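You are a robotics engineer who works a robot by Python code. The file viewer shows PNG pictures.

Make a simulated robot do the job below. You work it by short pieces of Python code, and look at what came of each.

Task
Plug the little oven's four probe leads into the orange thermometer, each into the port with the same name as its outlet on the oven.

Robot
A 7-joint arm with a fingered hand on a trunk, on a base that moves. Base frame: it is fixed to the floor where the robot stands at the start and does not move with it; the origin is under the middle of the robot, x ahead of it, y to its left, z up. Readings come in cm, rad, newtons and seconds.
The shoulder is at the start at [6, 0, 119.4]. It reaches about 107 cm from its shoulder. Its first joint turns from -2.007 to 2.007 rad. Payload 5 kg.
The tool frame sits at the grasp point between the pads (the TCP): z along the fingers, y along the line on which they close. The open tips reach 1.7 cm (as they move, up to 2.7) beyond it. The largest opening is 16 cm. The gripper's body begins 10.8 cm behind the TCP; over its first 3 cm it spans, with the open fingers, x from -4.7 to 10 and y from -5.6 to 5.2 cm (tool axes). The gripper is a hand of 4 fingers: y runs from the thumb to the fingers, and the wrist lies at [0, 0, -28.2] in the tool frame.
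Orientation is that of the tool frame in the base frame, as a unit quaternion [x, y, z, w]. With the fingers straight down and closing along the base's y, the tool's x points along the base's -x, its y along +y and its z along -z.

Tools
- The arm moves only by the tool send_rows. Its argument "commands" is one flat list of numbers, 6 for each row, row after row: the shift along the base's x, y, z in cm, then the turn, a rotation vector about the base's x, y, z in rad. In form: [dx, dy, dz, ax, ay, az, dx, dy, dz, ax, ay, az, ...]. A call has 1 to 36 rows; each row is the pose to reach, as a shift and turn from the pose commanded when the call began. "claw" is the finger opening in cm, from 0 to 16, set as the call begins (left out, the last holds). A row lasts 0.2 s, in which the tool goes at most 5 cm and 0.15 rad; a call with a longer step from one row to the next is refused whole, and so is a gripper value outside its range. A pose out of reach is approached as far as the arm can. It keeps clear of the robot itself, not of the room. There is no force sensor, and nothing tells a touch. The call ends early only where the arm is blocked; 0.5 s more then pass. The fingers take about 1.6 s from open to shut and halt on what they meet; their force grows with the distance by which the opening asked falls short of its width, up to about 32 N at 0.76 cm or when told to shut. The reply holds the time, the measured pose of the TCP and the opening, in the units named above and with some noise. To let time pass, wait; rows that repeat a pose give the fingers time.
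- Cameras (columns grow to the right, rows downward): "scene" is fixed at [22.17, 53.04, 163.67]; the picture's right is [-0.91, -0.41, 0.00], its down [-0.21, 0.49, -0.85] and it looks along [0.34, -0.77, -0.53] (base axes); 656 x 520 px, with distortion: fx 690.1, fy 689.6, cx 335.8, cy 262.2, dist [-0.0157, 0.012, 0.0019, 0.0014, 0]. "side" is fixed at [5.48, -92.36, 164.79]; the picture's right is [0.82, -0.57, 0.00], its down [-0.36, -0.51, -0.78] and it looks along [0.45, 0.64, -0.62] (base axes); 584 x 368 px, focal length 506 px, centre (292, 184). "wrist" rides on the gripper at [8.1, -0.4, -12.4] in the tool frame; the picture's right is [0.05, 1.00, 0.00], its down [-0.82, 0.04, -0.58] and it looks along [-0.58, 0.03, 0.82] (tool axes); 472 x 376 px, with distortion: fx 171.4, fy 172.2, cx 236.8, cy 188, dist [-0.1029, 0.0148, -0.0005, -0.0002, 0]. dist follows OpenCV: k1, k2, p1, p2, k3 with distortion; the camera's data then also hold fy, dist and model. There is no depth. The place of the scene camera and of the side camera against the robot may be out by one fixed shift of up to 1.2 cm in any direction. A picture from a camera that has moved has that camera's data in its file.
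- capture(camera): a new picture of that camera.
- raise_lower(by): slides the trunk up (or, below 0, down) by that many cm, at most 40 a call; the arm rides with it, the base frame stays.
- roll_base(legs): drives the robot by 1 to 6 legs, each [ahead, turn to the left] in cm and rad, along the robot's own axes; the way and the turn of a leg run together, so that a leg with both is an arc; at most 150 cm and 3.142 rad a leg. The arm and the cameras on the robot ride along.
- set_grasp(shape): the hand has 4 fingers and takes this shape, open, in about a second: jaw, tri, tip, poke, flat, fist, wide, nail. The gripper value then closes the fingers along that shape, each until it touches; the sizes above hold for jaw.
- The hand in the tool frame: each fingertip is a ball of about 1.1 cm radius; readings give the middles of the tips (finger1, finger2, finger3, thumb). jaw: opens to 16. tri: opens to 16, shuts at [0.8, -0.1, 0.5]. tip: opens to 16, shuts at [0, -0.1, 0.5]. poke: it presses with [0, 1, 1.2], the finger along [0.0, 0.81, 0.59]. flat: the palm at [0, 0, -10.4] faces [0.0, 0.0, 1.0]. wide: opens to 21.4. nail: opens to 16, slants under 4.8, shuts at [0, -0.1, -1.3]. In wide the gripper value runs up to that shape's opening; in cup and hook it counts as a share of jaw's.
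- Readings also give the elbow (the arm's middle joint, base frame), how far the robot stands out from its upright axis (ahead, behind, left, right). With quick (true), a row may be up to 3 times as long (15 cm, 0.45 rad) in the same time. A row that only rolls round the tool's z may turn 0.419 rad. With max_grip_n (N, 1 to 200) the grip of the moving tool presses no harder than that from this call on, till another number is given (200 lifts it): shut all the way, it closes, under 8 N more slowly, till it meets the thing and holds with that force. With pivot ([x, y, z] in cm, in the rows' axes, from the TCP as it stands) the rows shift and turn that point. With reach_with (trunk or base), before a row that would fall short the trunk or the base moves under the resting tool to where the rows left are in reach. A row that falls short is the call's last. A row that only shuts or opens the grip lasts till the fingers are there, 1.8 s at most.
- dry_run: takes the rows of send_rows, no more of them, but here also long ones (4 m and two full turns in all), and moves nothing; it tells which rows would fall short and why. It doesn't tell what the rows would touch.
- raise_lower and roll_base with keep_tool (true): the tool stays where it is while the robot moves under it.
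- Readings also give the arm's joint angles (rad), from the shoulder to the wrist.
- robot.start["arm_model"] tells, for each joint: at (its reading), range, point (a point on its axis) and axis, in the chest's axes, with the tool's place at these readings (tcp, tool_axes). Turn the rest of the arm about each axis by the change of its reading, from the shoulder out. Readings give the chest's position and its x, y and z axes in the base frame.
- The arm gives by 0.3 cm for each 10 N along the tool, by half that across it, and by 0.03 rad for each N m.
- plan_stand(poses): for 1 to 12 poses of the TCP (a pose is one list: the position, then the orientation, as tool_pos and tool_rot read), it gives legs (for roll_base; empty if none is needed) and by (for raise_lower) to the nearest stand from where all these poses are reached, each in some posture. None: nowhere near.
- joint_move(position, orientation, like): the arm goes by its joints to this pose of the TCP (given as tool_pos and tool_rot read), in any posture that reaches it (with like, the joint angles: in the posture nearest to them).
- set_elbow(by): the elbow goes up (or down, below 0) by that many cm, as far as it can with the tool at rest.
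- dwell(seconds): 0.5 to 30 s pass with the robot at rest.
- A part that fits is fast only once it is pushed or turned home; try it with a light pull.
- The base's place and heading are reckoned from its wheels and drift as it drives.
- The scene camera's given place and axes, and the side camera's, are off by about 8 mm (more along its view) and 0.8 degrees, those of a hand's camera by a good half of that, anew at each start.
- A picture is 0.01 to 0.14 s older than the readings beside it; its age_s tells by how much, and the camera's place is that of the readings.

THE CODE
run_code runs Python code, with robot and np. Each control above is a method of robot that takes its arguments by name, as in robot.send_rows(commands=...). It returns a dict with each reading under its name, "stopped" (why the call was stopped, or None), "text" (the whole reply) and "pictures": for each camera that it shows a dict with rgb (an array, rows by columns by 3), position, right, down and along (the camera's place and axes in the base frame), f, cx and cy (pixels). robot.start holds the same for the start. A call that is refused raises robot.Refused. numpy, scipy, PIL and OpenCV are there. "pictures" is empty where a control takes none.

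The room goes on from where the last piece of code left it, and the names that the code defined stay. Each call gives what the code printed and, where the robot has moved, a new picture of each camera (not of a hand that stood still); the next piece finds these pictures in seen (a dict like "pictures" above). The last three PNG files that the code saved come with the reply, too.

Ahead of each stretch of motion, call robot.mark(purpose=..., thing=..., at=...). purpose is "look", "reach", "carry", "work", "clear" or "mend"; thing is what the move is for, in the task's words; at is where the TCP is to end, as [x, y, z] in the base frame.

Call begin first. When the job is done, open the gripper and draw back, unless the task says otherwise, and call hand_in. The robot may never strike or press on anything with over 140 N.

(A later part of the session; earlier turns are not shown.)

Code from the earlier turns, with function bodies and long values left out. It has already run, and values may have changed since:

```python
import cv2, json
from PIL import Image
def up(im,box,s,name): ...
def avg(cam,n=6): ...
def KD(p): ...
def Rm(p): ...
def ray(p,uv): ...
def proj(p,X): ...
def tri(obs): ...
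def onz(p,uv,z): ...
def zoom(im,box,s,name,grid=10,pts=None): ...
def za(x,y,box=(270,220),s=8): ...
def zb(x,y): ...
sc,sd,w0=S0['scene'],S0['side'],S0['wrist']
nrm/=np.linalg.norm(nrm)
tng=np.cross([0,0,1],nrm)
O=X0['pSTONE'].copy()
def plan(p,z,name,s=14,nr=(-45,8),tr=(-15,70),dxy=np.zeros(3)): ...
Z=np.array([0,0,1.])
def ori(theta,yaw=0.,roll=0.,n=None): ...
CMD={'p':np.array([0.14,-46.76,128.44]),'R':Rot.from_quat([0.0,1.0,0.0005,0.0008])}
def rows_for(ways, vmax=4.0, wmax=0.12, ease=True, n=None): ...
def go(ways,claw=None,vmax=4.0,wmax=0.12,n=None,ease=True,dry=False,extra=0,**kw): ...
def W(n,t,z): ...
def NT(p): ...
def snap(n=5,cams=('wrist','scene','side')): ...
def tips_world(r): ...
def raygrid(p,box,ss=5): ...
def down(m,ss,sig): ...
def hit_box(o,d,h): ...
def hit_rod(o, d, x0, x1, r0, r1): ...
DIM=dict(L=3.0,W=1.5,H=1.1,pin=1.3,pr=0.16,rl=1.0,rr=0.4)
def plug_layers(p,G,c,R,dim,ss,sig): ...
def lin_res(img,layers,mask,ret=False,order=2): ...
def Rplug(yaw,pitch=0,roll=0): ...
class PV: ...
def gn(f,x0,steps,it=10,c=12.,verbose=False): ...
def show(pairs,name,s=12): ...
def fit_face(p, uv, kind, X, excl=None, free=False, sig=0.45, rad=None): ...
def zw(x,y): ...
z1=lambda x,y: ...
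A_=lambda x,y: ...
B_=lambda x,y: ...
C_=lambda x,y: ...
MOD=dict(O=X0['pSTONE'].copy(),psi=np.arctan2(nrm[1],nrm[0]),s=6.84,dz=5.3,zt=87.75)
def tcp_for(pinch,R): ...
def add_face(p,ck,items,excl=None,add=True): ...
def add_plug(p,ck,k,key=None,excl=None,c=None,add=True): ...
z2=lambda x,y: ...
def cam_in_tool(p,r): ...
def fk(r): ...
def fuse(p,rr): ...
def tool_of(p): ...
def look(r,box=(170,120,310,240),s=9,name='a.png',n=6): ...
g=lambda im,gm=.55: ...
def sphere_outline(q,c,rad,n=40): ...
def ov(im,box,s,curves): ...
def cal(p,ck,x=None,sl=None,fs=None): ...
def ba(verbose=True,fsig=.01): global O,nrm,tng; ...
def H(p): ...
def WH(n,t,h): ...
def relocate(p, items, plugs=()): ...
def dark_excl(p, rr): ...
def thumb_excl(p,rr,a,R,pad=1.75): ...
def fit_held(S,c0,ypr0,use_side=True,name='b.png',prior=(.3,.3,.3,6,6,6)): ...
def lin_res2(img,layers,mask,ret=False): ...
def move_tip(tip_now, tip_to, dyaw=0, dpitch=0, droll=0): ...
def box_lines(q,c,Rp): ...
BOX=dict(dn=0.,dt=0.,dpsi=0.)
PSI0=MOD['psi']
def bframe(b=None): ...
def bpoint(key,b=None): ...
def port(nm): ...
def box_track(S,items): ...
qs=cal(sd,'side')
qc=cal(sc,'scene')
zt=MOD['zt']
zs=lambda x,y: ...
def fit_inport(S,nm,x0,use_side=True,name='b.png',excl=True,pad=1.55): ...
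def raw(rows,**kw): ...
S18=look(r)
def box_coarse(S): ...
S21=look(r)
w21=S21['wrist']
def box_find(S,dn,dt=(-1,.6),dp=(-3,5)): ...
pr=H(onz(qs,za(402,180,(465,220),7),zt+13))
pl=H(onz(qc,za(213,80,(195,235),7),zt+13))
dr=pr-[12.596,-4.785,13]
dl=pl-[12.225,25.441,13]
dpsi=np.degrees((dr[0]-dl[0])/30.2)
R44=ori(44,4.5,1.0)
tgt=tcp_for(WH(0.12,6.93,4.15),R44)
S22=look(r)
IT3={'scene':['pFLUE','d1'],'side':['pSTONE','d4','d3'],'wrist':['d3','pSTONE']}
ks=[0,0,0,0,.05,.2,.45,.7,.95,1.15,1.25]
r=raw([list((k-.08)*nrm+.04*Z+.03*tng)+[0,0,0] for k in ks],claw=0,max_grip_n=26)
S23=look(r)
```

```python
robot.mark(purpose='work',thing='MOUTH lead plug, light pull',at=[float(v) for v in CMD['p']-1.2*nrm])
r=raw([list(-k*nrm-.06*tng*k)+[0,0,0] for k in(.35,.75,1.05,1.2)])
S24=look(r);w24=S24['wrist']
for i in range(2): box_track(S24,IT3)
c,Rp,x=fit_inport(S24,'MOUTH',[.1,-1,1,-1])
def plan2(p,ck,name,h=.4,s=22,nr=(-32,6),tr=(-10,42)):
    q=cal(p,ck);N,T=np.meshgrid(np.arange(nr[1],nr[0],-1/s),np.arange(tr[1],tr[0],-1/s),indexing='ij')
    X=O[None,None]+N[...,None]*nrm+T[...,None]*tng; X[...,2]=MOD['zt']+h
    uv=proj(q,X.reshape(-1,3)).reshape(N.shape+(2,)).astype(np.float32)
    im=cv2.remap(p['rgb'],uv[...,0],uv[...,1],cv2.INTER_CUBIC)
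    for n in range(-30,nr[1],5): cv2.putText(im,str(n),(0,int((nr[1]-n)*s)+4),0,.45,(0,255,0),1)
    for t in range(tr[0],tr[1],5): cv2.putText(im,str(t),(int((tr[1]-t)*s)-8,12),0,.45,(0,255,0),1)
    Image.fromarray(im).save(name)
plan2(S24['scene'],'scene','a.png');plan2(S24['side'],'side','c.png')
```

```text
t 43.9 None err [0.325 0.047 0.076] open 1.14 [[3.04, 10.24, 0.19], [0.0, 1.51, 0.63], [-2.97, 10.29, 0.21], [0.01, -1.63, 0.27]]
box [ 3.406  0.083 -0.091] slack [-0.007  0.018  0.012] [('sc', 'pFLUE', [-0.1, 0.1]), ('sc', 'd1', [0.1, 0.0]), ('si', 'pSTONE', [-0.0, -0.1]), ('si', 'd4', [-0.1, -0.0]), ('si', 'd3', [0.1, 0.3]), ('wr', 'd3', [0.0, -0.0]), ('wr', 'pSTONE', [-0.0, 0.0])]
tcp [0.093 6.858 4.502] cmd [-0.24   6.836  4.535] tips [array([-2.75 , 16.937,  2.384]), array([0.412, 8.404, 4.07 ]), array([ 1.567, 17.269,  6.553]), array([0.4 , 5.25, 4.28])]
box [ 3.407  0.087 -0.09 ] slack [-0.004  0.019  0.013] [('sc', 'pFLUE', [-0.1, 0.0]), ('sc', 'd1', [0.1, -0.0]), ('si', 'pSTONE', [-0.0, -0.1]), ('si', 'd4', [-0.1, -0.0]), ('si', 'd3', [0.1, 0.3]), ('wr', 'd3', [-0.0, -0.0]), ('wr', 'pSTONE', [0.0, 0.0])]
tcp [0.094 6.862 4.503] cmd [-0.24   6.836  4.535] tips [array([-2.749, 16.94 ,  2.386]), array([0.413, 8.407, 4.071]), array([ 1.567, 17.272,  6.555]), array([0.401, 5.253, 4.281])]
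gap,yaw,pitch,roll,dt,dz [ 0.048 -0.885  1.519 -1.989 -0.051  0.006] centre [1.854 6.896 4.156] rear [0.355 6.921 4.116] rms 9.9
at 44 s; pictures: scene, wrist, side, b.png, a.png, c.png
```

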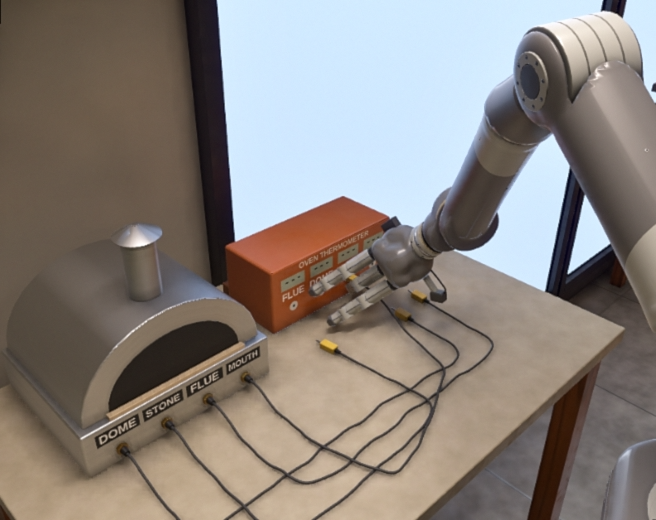

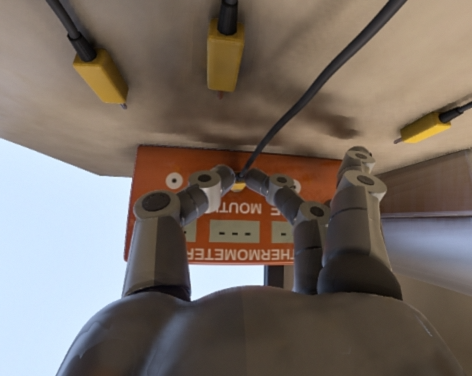

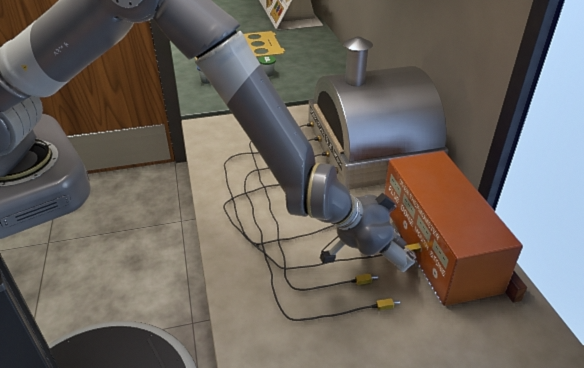

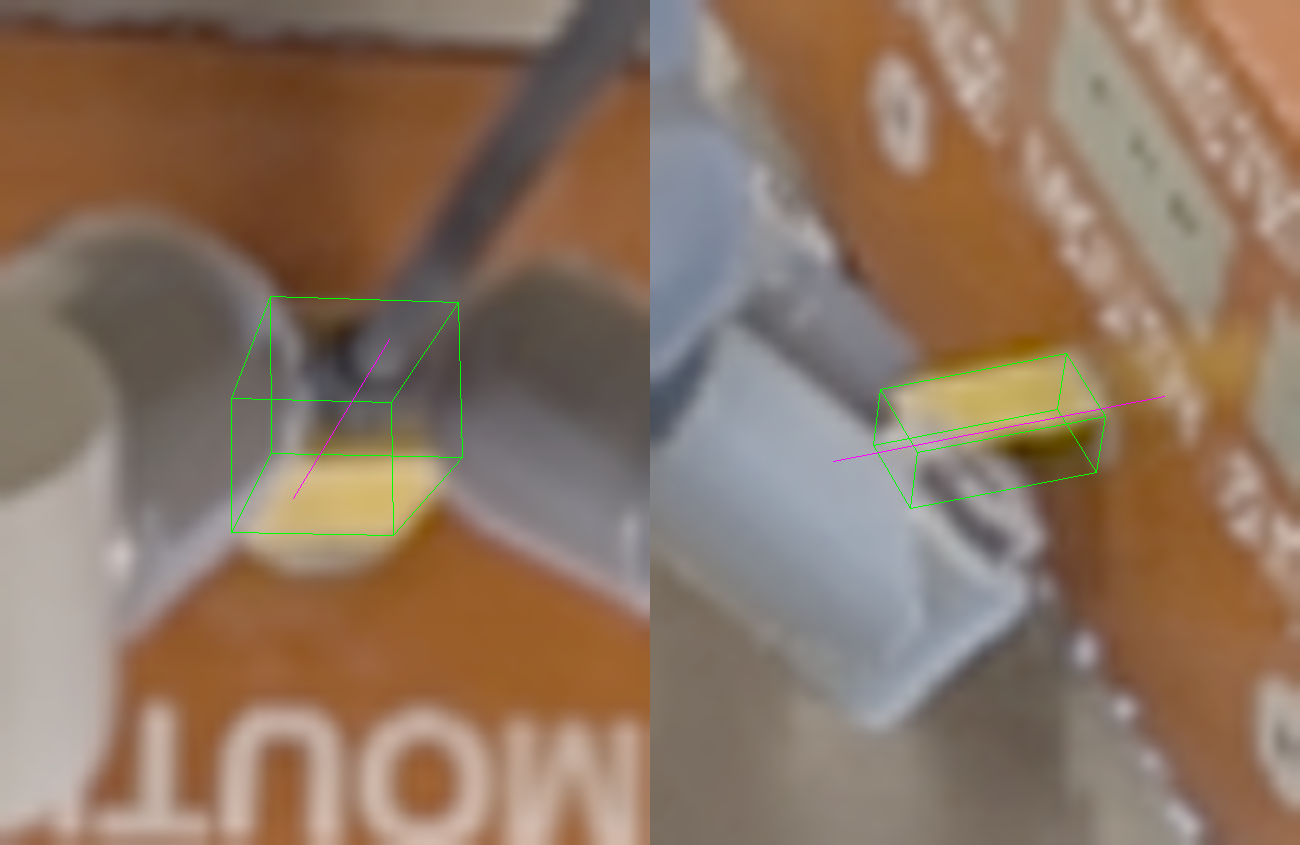

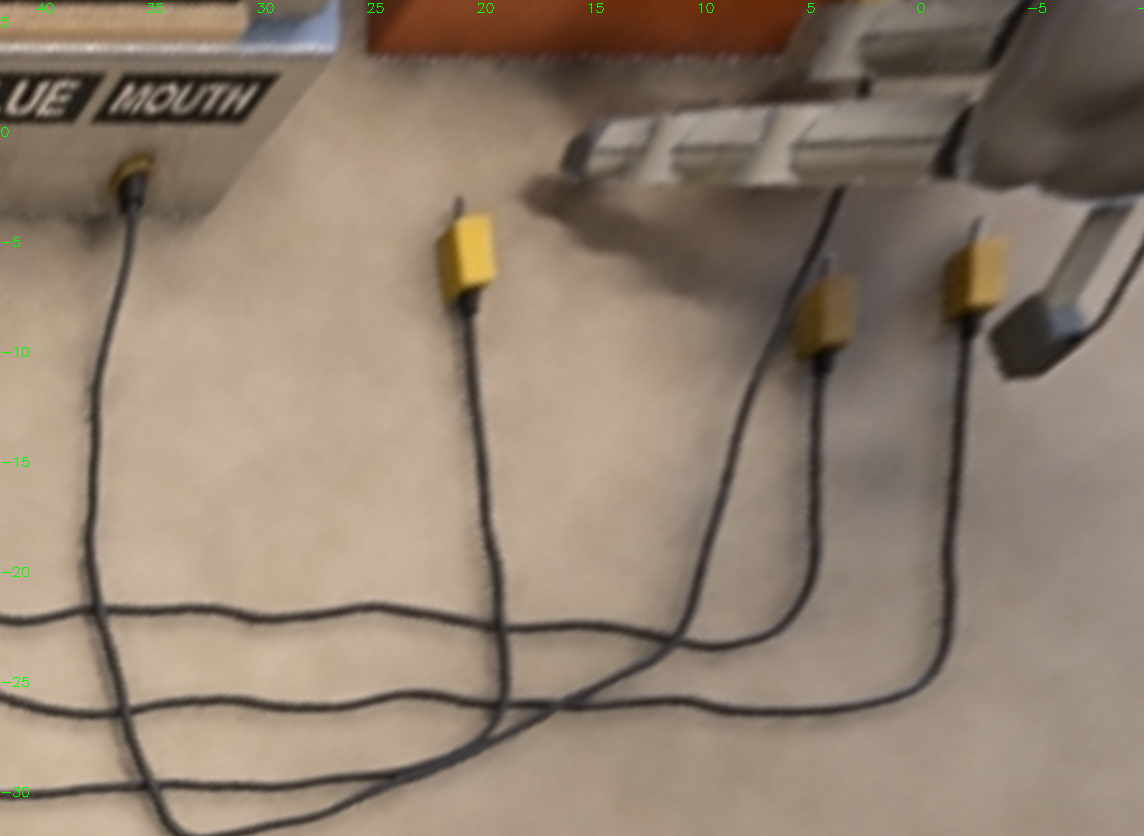

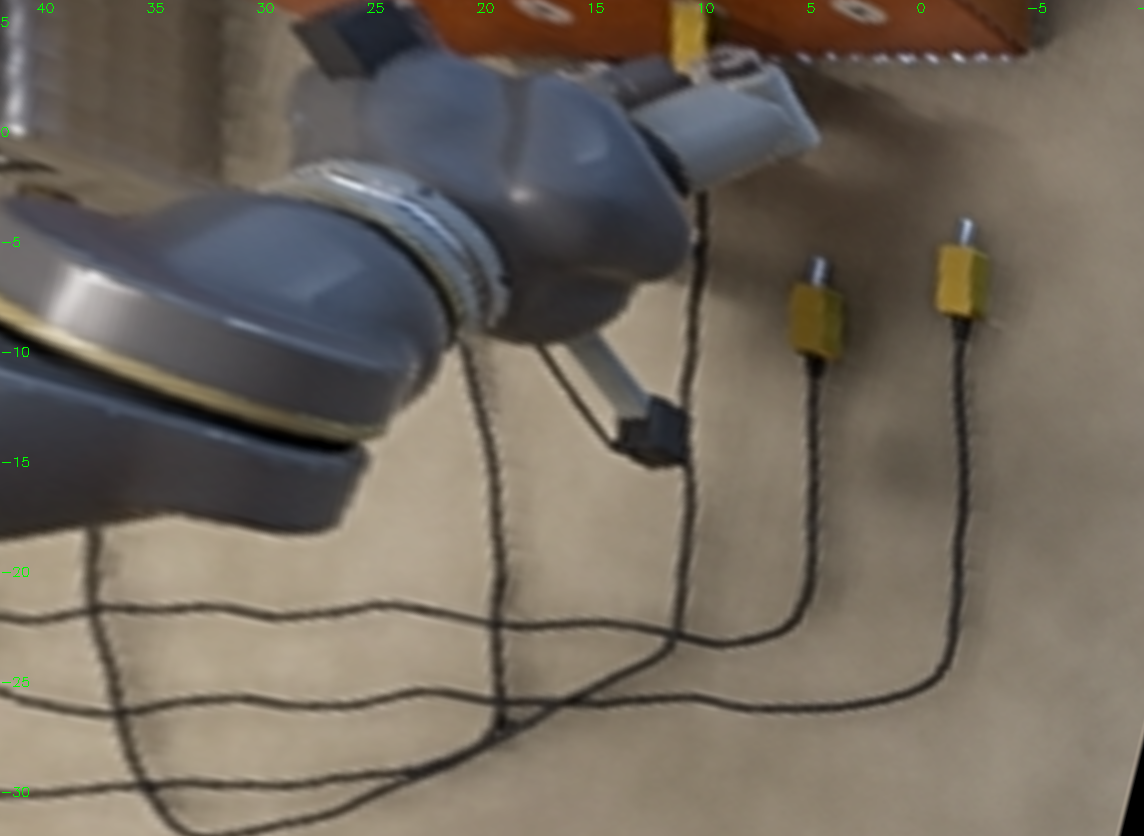

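```python
def fit_table(S,k,c0,yaw0,cams=('wrist','side','scene'),name='b.png',excl={}):
    psi=np.degrees(PSI0);h=DIM['H']/2;x=np.array([c0[0],c0[1],yaw0],float)
    for rep in range(2):
        pvs=[PV(cal(S[ck],ck),WH(x[0],x[1],h),Rplug(psi+x[2]),sig=.5,ss=4 if ck=='wrist' else 5,grow=2.5,excl=excl.get(ck)) for ck in cams]
        f=lambda x:np.concatenate([lin_res2(pv.img,plug_layers(pv.p,pv.G,WH(x[0],x[1],h),Rplug(psi+x[2]),DIM,pv.ss,pv.sig),pv.mask) for pv in pvs])
        x,e=gn(f,x,[.03,.03,.8],it=5)
    c=WH(x[0],x[1],h);Rp=Rplug(psi+x[2]);print(k,cams,x,round(e,1),'rear',H(c-1.5*Rp[:,0]))
    ims=[]
    for pv in pvs:
        u=proj(pv.p,c)[0].astype(int);u=np.clip(u,30,np.array(pv.p['rgb'].shape[1::-1])-30)
        ims.append(ov(g(pv.p['rgb'],.7),(u[0]-30,u[1]-30,u[0]+30,u[1]+30),7,box_lines(pv.p,c,Rp)))
    Image.fromarray(np.hstack(ims)).save(name)
    return x
xC=fit_table(S24,'C',[-8.75,4.75],-2,('side','scene'),'a.png')
xD=fit_table(S24,'D',[-7.02,-1.93],-4,('side','scene'),'b.png')
xA=fit_table(S24,'A',[-6.4,21.13],0,('scene',),'b.png')
fit_table(S18,'C',[-8.75,4.75],-2,('wrist',),'b.png')
zoom(sc['rgb'],(225,300,295,400),12,'b.png');zoom(sd['rgb'],(325,140,395,200),14,'c.png')
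```

```text
C ('side', 'scene') [-8.68   4.751 -2.802] 8.0 rear [-10.178   4.825   0.585]
D ('side', 'scene') [-7.016 -1.916 -3.495] 9.6 rear [-8.513 -1.824  0.585]
A ('scene',) [-6.083 21.153  4.089] 10.8 rear [-7.58  21.047  0.585]
C ('wrist',) [-8.737  4.729 -2.808] 6.7 rear [-10.235   4.802   0.585]
at 44 s; pictures: a.png, b.png, c.png
```

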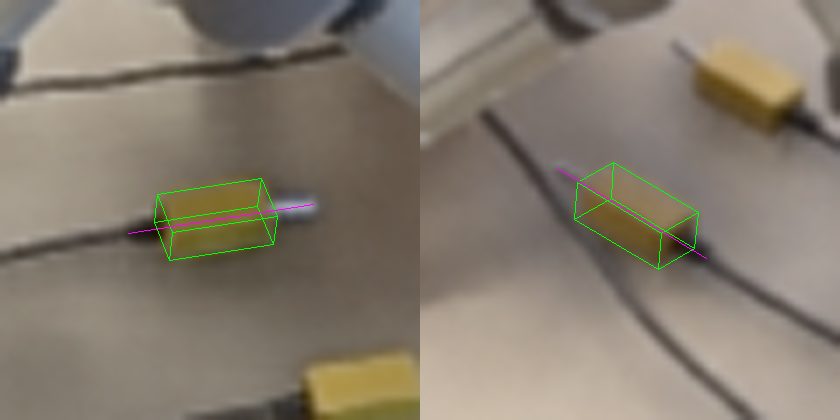

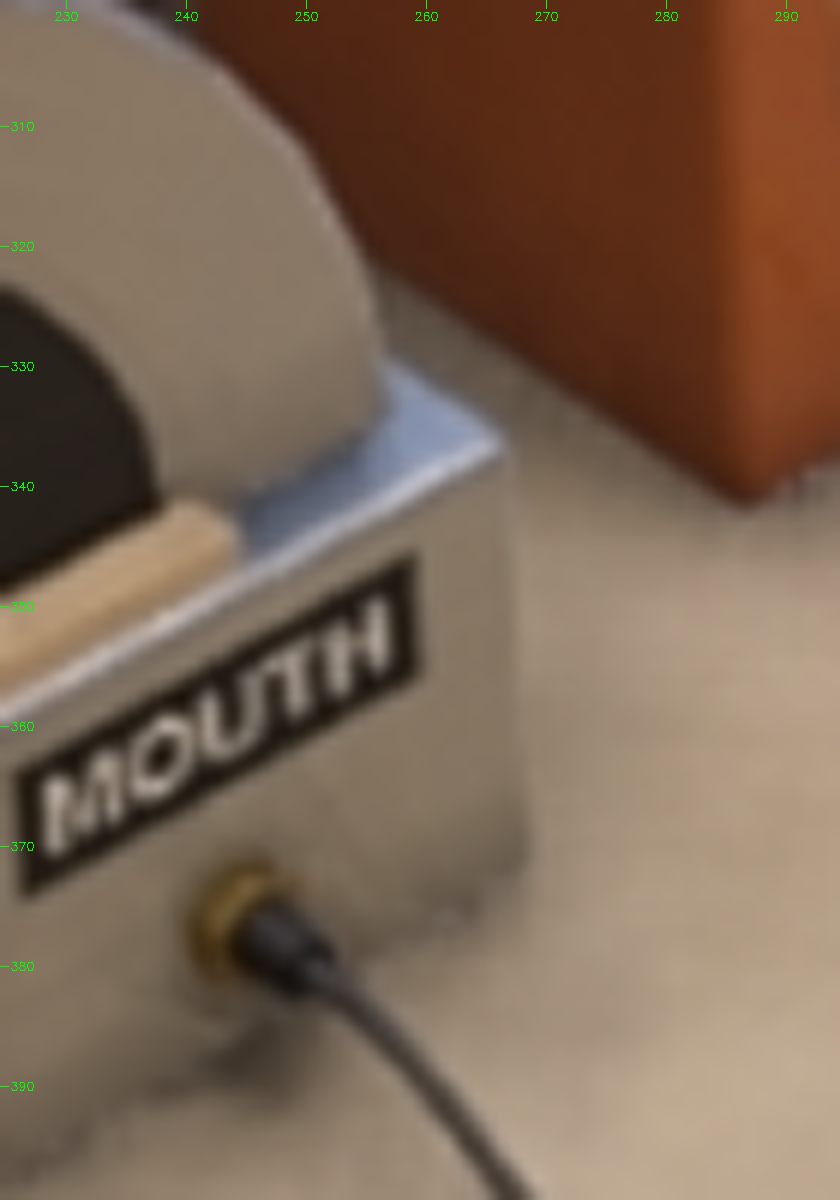

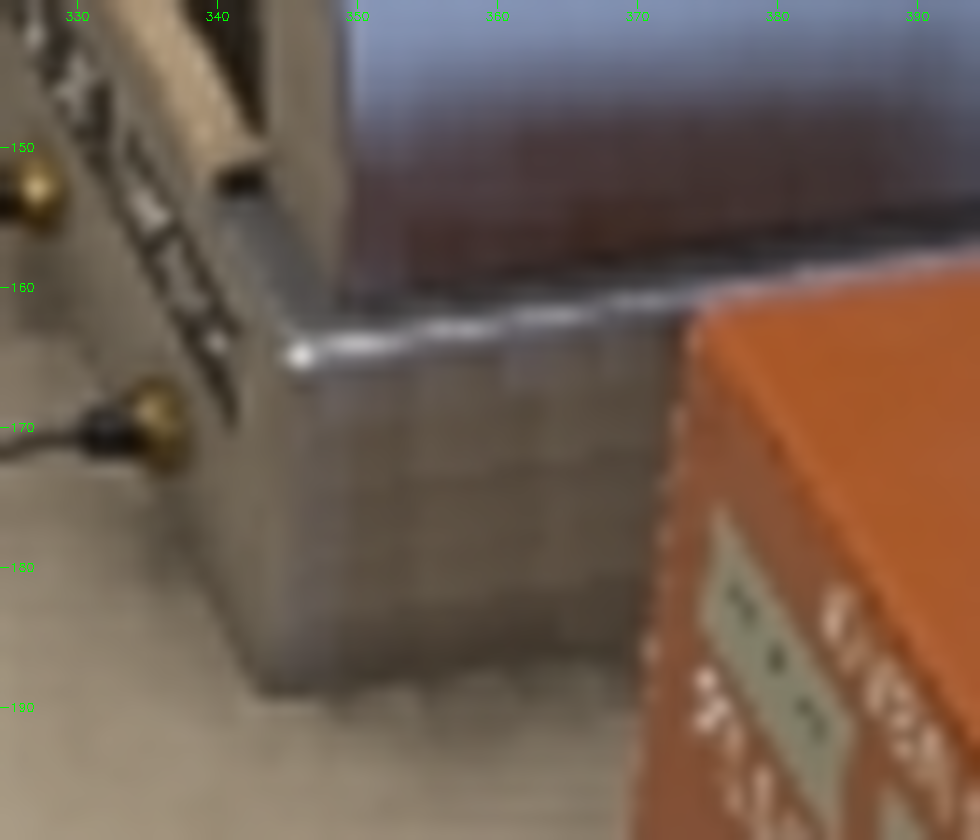

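```python
print('oven corner',H(tri([(qc,za(505,447,(225,300),12)),(qs,za(297,362,(325,140),14))])[0]),H(onz(qs,za(262,697,(325,140),14),zt)))
PINCH=np.array([0,-0.03,0.48])
def grasp_pose(x,theta=34,yoff=5,roll=1.4,ahead=.27,h=1.74):
    R=ori(theta,x[2]+yoff,roll);ax=np.array([np.cos(np.radians(x[2])),np.sin(np.radians(x[2]))])
    q=np.array(x[:2])-(1.5-ahead)*ax
    p=tcp_for(WH(q[0]-.07,q[1]+.04,1.3),R);p[2]=MOD['zt']+h;return p,R
xC=np.array([-8.71,4.74,-2.8]);gC,RC=grasp_pose(xC)
robot.mark(purpose='clear',thing='MOUTH lead plug',at=[float(v) for v in WH(-1.2,6.85,6.6)])
r=go([(WH(-.1,6.85,4.55),None)],claw=2.0,n=3)
robot.mark(purpose='reach',thing='DOME lead plug',at=[float(v) for v in gC])
r=go([(WH(-1.2,6.8,6.5),None),(WH(-6,5.4,6.6),ori(38,3,1.2)),(gC+2.6*Z-.1*nrm,RC)],vmax=2.2,wmax=.08)
S25=look(r);w25=S25['wrist']
for i in range(2): box_track(S25,{'scene':['pFLUE','d1'],'side':['pSTONE','d4','d3'],'wrist':['d3','d2']})
xw=fit_table(S25,'C',xC[:2],xC[2],('wrist',),'b.png',excl={'wrist':dark_excl(w25,w25['rd'])})
zoom(S25['side']['rgb'],(385,205,465,285),14,'c.png')
```

```text
oven corner [-3.421 32.323  7.267] [-3.455 32.61   0.   ]
rows 3 t 45.5 stopped None pos [62.08, -47.41, 92.56] err(n,t,z) [ 0.123 -0.086 -0.159] rot err [-0.005 -0.001 -0.003] open 1.86 tips [[3.01, 12.25, -1.18], [0.07, 2.02, 0.64], [-3.0, 12.22, -1.25], [-0.02, -2.14, 0.4]]
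rows 9 t 47.7 stopped None pos [51.79, -45.54, 92.57] err(n,t,z) [0.116 0.014 0.061] rot err [-0.003 -0.001  0.001] open 1.99 tips [[3.01, 12.25, -1.18], [0.07, 2.06, 0.6], [-2.94, 12.27, -1.29], [-0.02, -2.14, 0.4]]
box [ 3.407  0.063 -0.133] slack [ 0.016  0.027 -0.086] [('sc', 'pFLUE', [-0.1, 0.0]), ('sc', 'd1', [0.0, -0.0]), ('si', 'pSTONE', [0.0, 0.1]), ('si', 'd4', [-0.0, -0.1]), ('si', 'd3', [-0.0, 0.0]), ('wr', 'd3', [-0.2, 0.1]), ('wr', 'd2', [0.4, -0.0])]
tcp [-10.298   4.868   4.425] cmd [-10.378   4.85    4.34 ] tips [array([-13.928,  16.998,   3.978]), array([-10.101,   6.949,   3.932]), array([-9.061, 17.136,  7.399]), array([-9.974,  2.747,  4.059])]
box [ 3.405  0.06  -0.135] slack [ 0.015  0.027 -0.088] [('sc', 'pFLUE', [-0.0, 0.0]), ('sc', 'd1', [-0.0, 0.0]), ('si', 'pSTONE', [0.0, 0.1]), ('si', 'd4', [-0.0, -0.0]), ('si', 'd3', [0.0, 0.1]), ('wr', 'd3', [-0.2, 0.1]), ('wr', 'd2', [0.5, -0.0])]
tcp [-10.299   4.868   4.426] cmd [-10.378   4.85    4.34 ] tips [array([-13.93 ,  16.998,   3.979]), array([-10.102,   6.948,   3.933]), array([-9.063, 17.135,  7.4  ]), array([-9.976,  2.746,  4.06 ])]
C ('wrist',) [-8.745  4.757 -2.531] 7.7 rear [-10.244   4.823   0.585]
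at 48 s; pictures: scene, wrist, side, a.png, b.png, c.png
```

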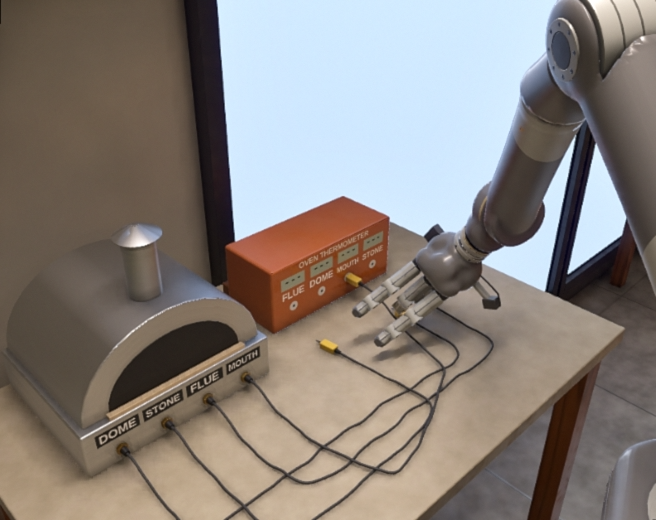

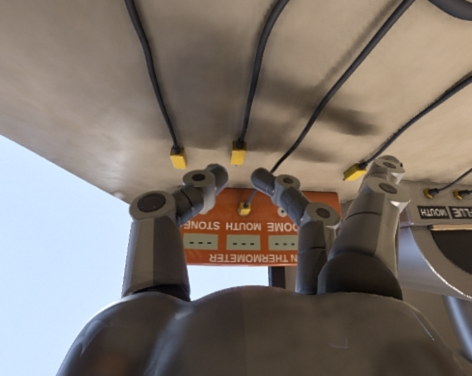

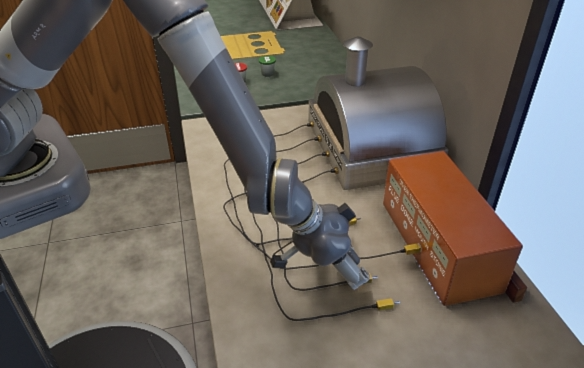

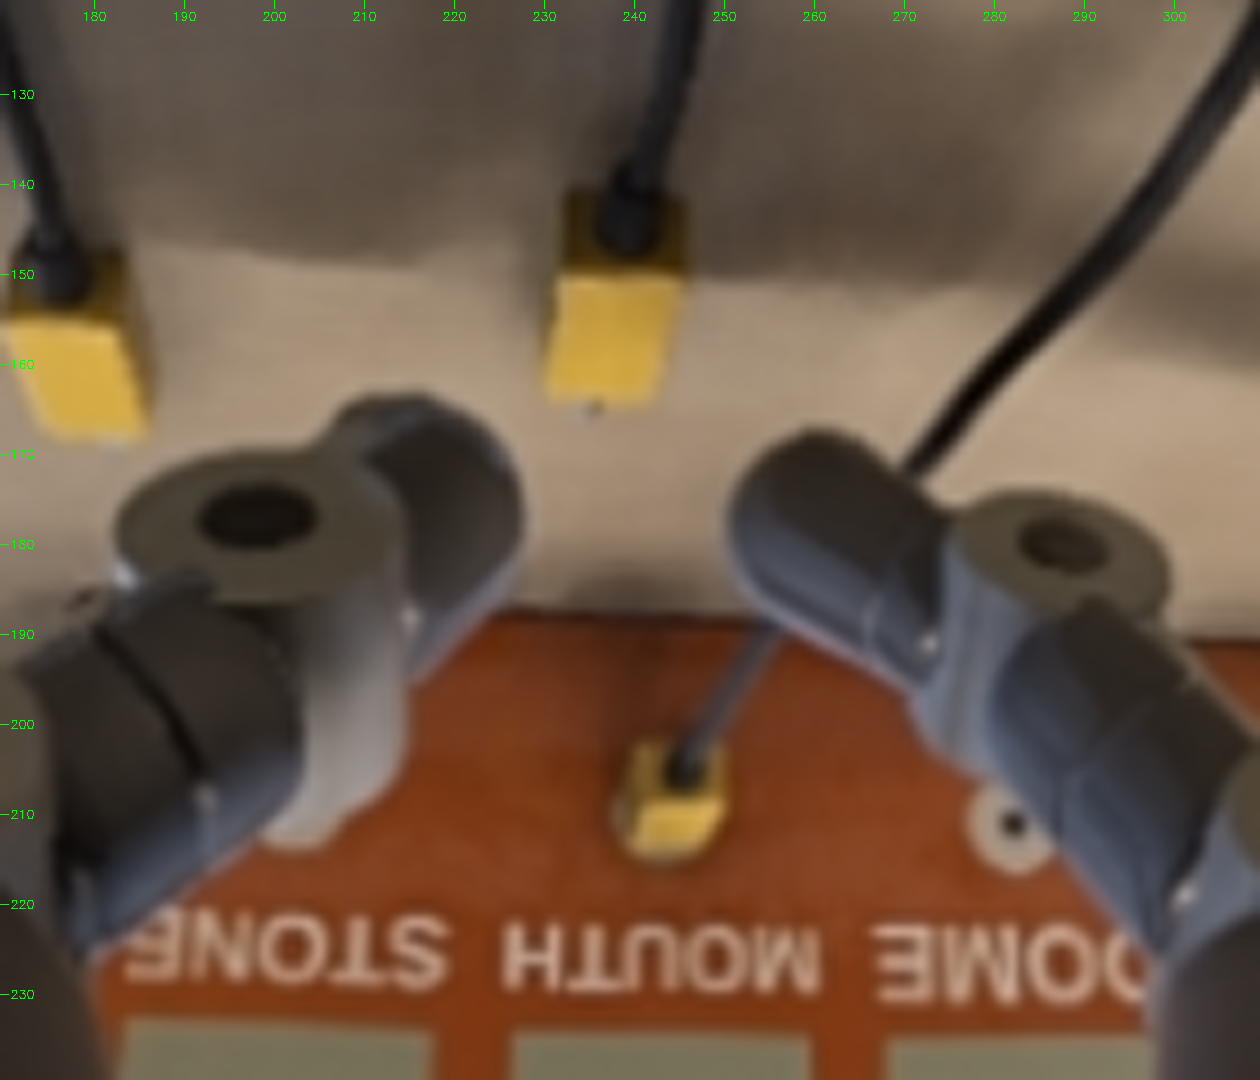

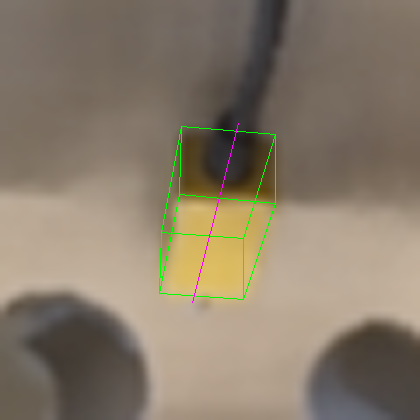

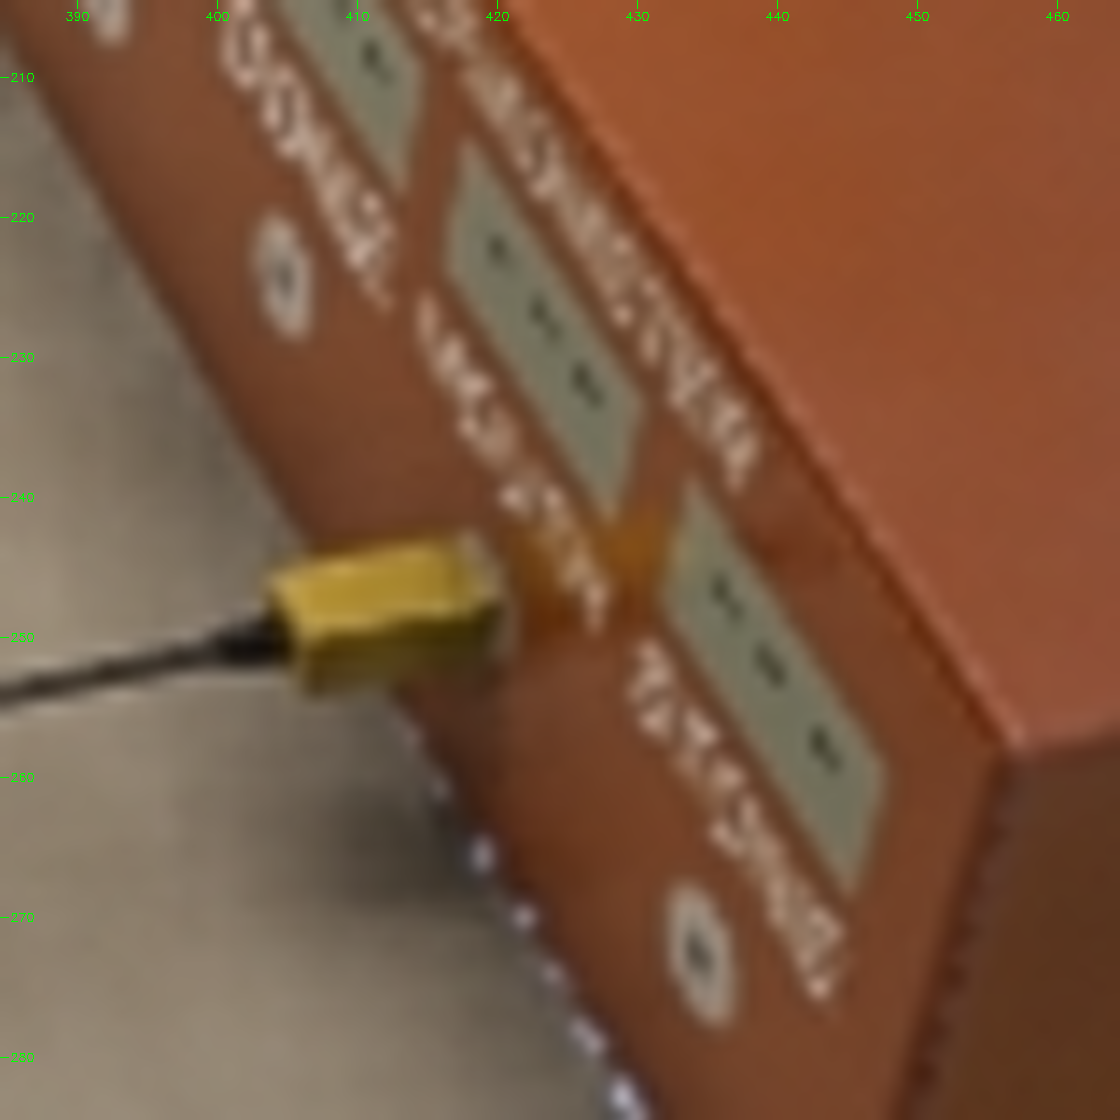

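```python
r=go([(CMD['p']+.1*nrm-.04*tng-2.63*Z,None)],vmax=.9)
S26=look(r);w26=S26['wrist']
box_track(S26,{'scene':['pFLUE','d1'],'side':['pSTONE','d4','d3'],'wrist':['d3']})
xw=fit_table(S26,'C',xC[:2],xC[2],('wrist',),'b.png',excl={'wrist':dark_excl(w26,w26['rd'])})
```

```text
rows 5 t 49.1 stopped None pos [51.79, -45.52, 90.08] err(n,t,z) [0.009 0.073 0.201] rot err [-0.005 -0.    -0.002] open 1.98 tips [[3.01, 12.25, -1.18], [0.07, 2.06, 0.6], [-2.94, 12.27, -1.29], [-0.02, -2.14, 0.4]]
box [ 3.402  0.062 -0.108] slack [-0.051  0.02  -0.006] [('sc', 'pFLUE', [-0.0, 0.0]), ('sc', 'd1', [-0.0, 0.1]), ('si', 'pSTONE', [0.0, 0.1]), ('si', 'd4', [-0.0, -0.1]), ('si', 'd3', [-0.0, 0.1]), ('wr', 'd3', [-0.0, 0.0])]
tcp [-10.253   4.796   1.881] cmd [-10.278   4.81    1.71 ] tips [array([-13.846,  16.937,   1.406]), array([-10.049,   6.875,   1.386]), array([-8.99 , 17.064,  4.844]), array([-9.935,  2.673,  1.519])]
C ('wrist',) [-8.735  4.752 -3.268] 7.6 rear [-10.233   4.838   0.585]
at 49 s; pictures: scene, wrist, side, a.png, b.png
```

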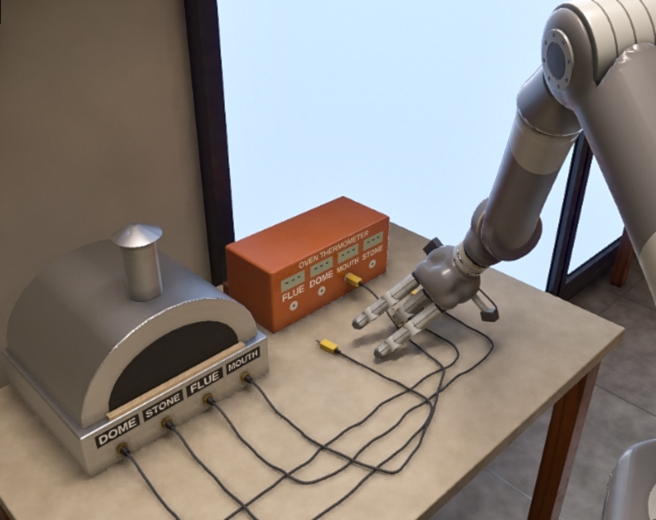

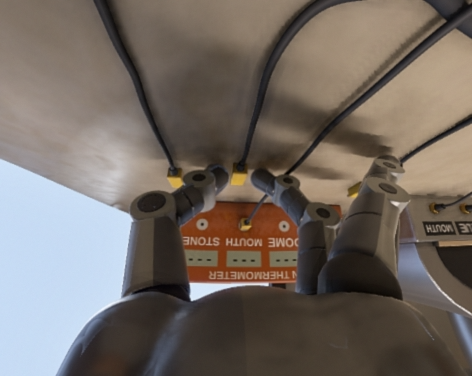

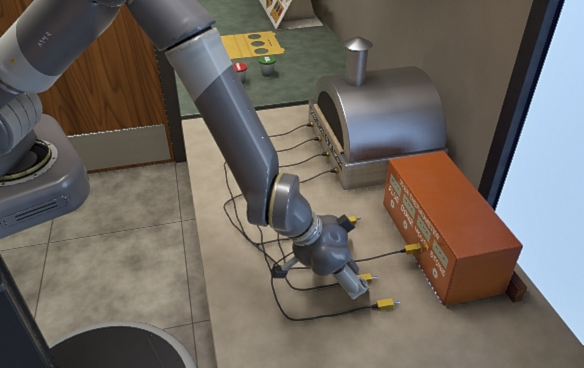

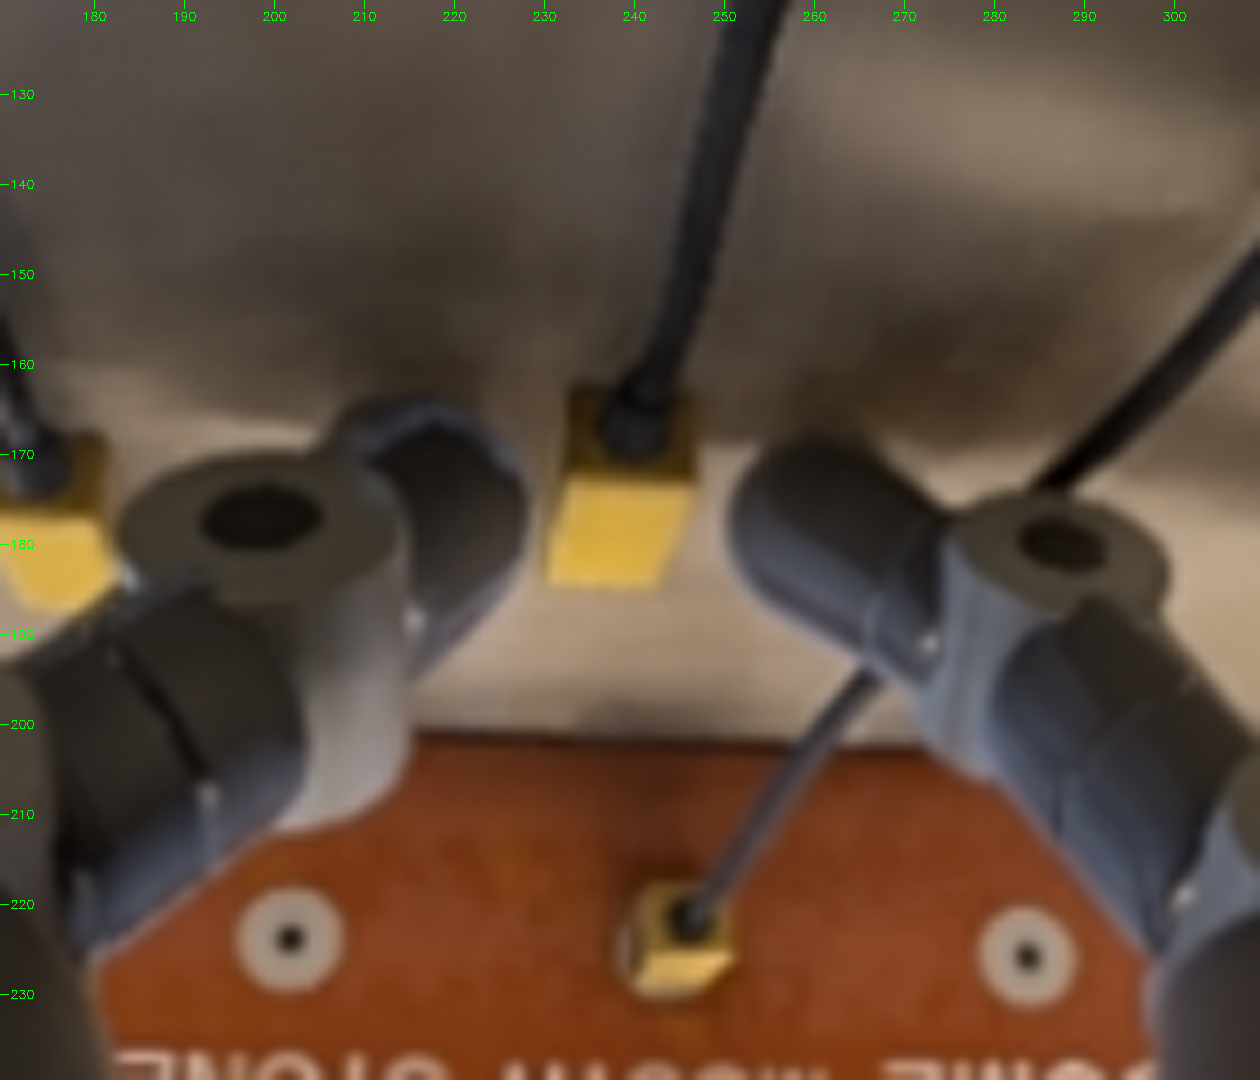

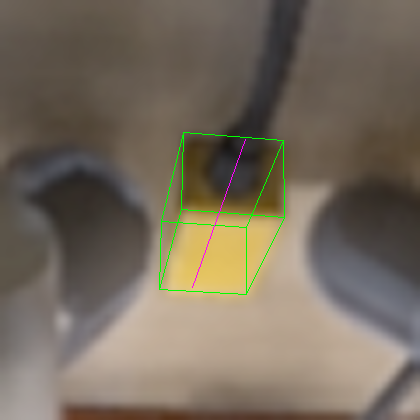

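```python
r=go([(CMD['p']+.08*nrm+.02*Z,None)],claw=0,max_grip_n=14,n=2,extra=2)
S27=look(r);w27=S27['wrist']
box_track(S27,{'scene':['pFLUE','d1'],'side':['pSTONE','d4','d3'],'wrist':['d3','pSTONE','pDOME']})
xw=fit_table(S27,'C',xC[:2],xC[2],('wrist',),'b.png',excl={'wrist':dark_excl(w27,w27['rd'])})
```

```text
rows 4 t 51.0 stopped None pos [51.81, -45.56, 90.05] err(n,t,z) [-0.038  0.042  0.151] rot err [ 0.005 -0.004  0.001] open 0.85 tips [[3.05, 10.83, -0.2], [-0.01, 1.38, 0.59], [-3.0, 10.06, 0.17], [-0.01, -1.68, 0.39]]
box [ 3.403  0.059 -0.122] slack [ 0.02   0.051 -0.015] [('sc', 'pFLUE', [-0.0, 0.0]), ('sc', 'd1', [-0.0, 0.0]), ('si', 'pSTONE', [0.0, 0.1]), ('si', 'd4', [-0.0, -0.0]), ('si', 'd3', [-0.0, 0.1]), ('wr', 'd3', [0.0, 0.1]), ('wr', 'pSTONE', [0.0, 0.1]), ('wr', 'pDOME', [-0.0, -0.2])]
tcp [-10.234   4.932   1.882] cmd [-10.198   4.81    1.73 ] tips [array([-13.276,  15.699,   0.678]), array([-9.947,  6.339,  1.443]), array([-8.03 , 15.029,  3.738]), array([-9.945,  3.273,  1.512])]
C ('wrist',) [-8.807  4.878 -1.391] 6.0 rear [-10.306   4.915   0.585]
at 51 s; pictures: scene, wrist, side, a.png, b.png
```

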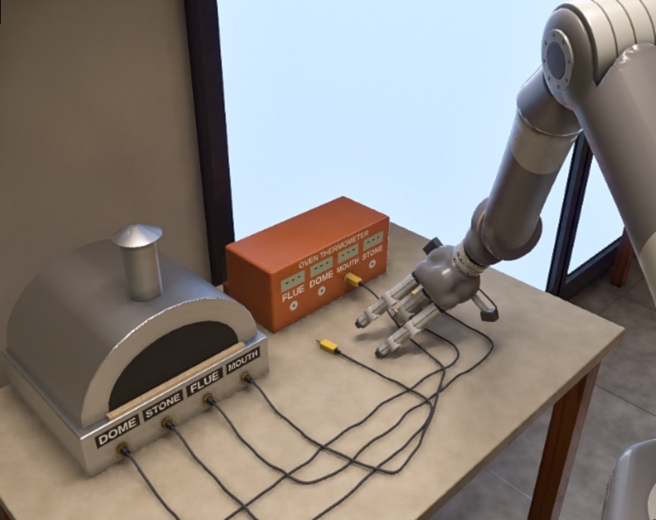

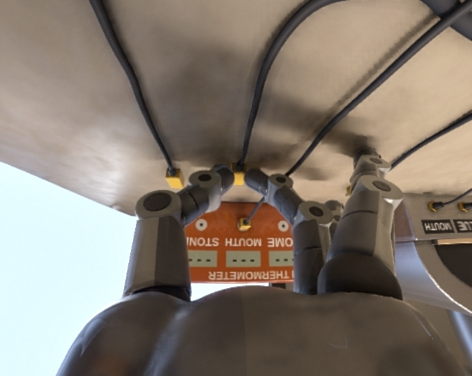

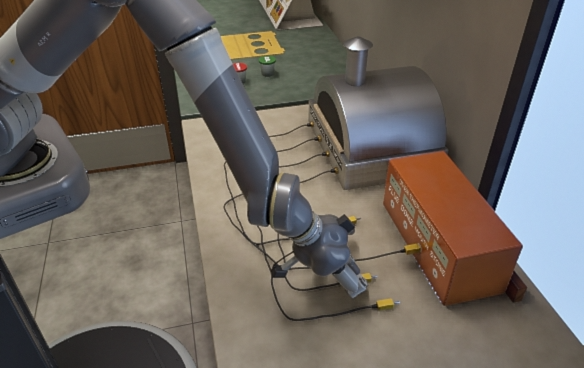

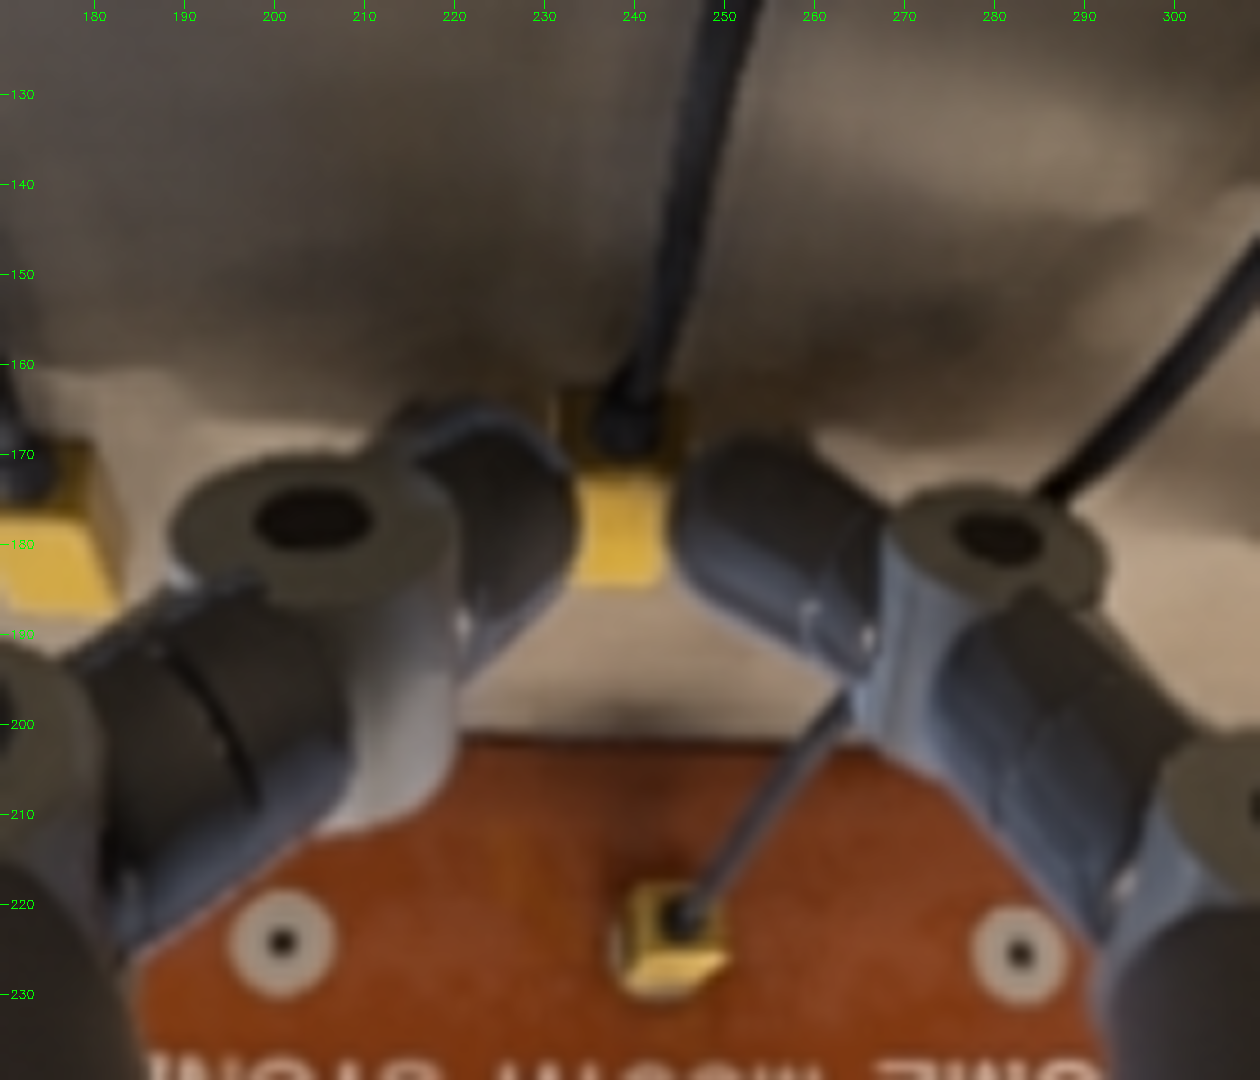

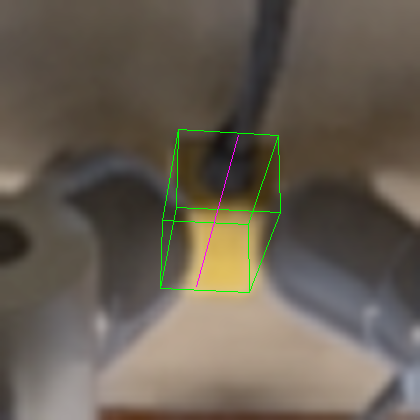

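```python
psi=np.degrees(PSI0)
def held_tip(x): return WH(x[0],x[1],DIM['H']/2)+Rplug(psi+x[2])[:,0]*2.85
tip=held_tip(xw)-.08*Z;PD=port('DOME')
robot.mark(purpose='carry',thing='DOME lead plug',at=[float(v) for v in move_tip(tip,PD,dyaw=1.4)[0]])
ways=[move_tip(tip,tip+2.2*Z),move_tip(tip,tip+4.5*Z+1.5*tng+.8*nrm,dyaw=.5),move_tip(tip,PD-6*nrm-1.8*tng+.9*Z,dyaw=1.4),move_tip(tip,PD-2.6*nrm,dyaw=1.4)]
r=go(ways,vmax=1.9)
S28=look(r);w28=S28['wrist']
box_track(S28,{'scene':['pFLUE'],'side':['pSTONE','d4','d3'],'wrist':['d2']})
pc=H(PD-5.45*nrm)
xh,tip=fit_held(S28,pc,[0,0,0]);print('port',H(port('DOME')))
```

```text
rows 12 t 53.9 stopped None pos [61.46, -39.74, 93.44] err(n,t,z) [ 0.153  0.092 -0.144] rot err [-0.002  0.002  0.002] open 0.72 tips [[3.03, 9.49, 0.43], [0.0, 1.46, 0.69], [-3.0, 9.44, 0.53], [-0.01, -1.68, 0.39]]
box [ 3.394  0.07  -0.044] slack [-0.013  0.047 -0.011] [('sc', 'pFLUE', [-0.0, 0.1]), ('si', 'pSTONE', [0.0, 0.0]), ('si', 'd4', [-0.0, -0.1]), ('si', 'd3', [0.0, 0.3]), ('wr', 'd2', [-0.0, 0.0])]
tcp [-3.299 13.697  5.365] cmd [-3.429 13.623  5.415] tips [array([-6.185, 23.063,  3.527]), array([-3.01 , 15.191,  4.826]), array([-1.132, 23.268,  6.814]), array([-2.965, 12.043,  5.01 ])]
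plug centre [-1.781 13.69   4.039] yaw,pitch,roll [ 0.253  0.318 -3.231] tip [ 1.069 13.703  4.055] rms 9.6
port [ 3.396 13.736  4.19 ]
at 54 s; pictures: scene, wrist, side, a.png, b.png
```

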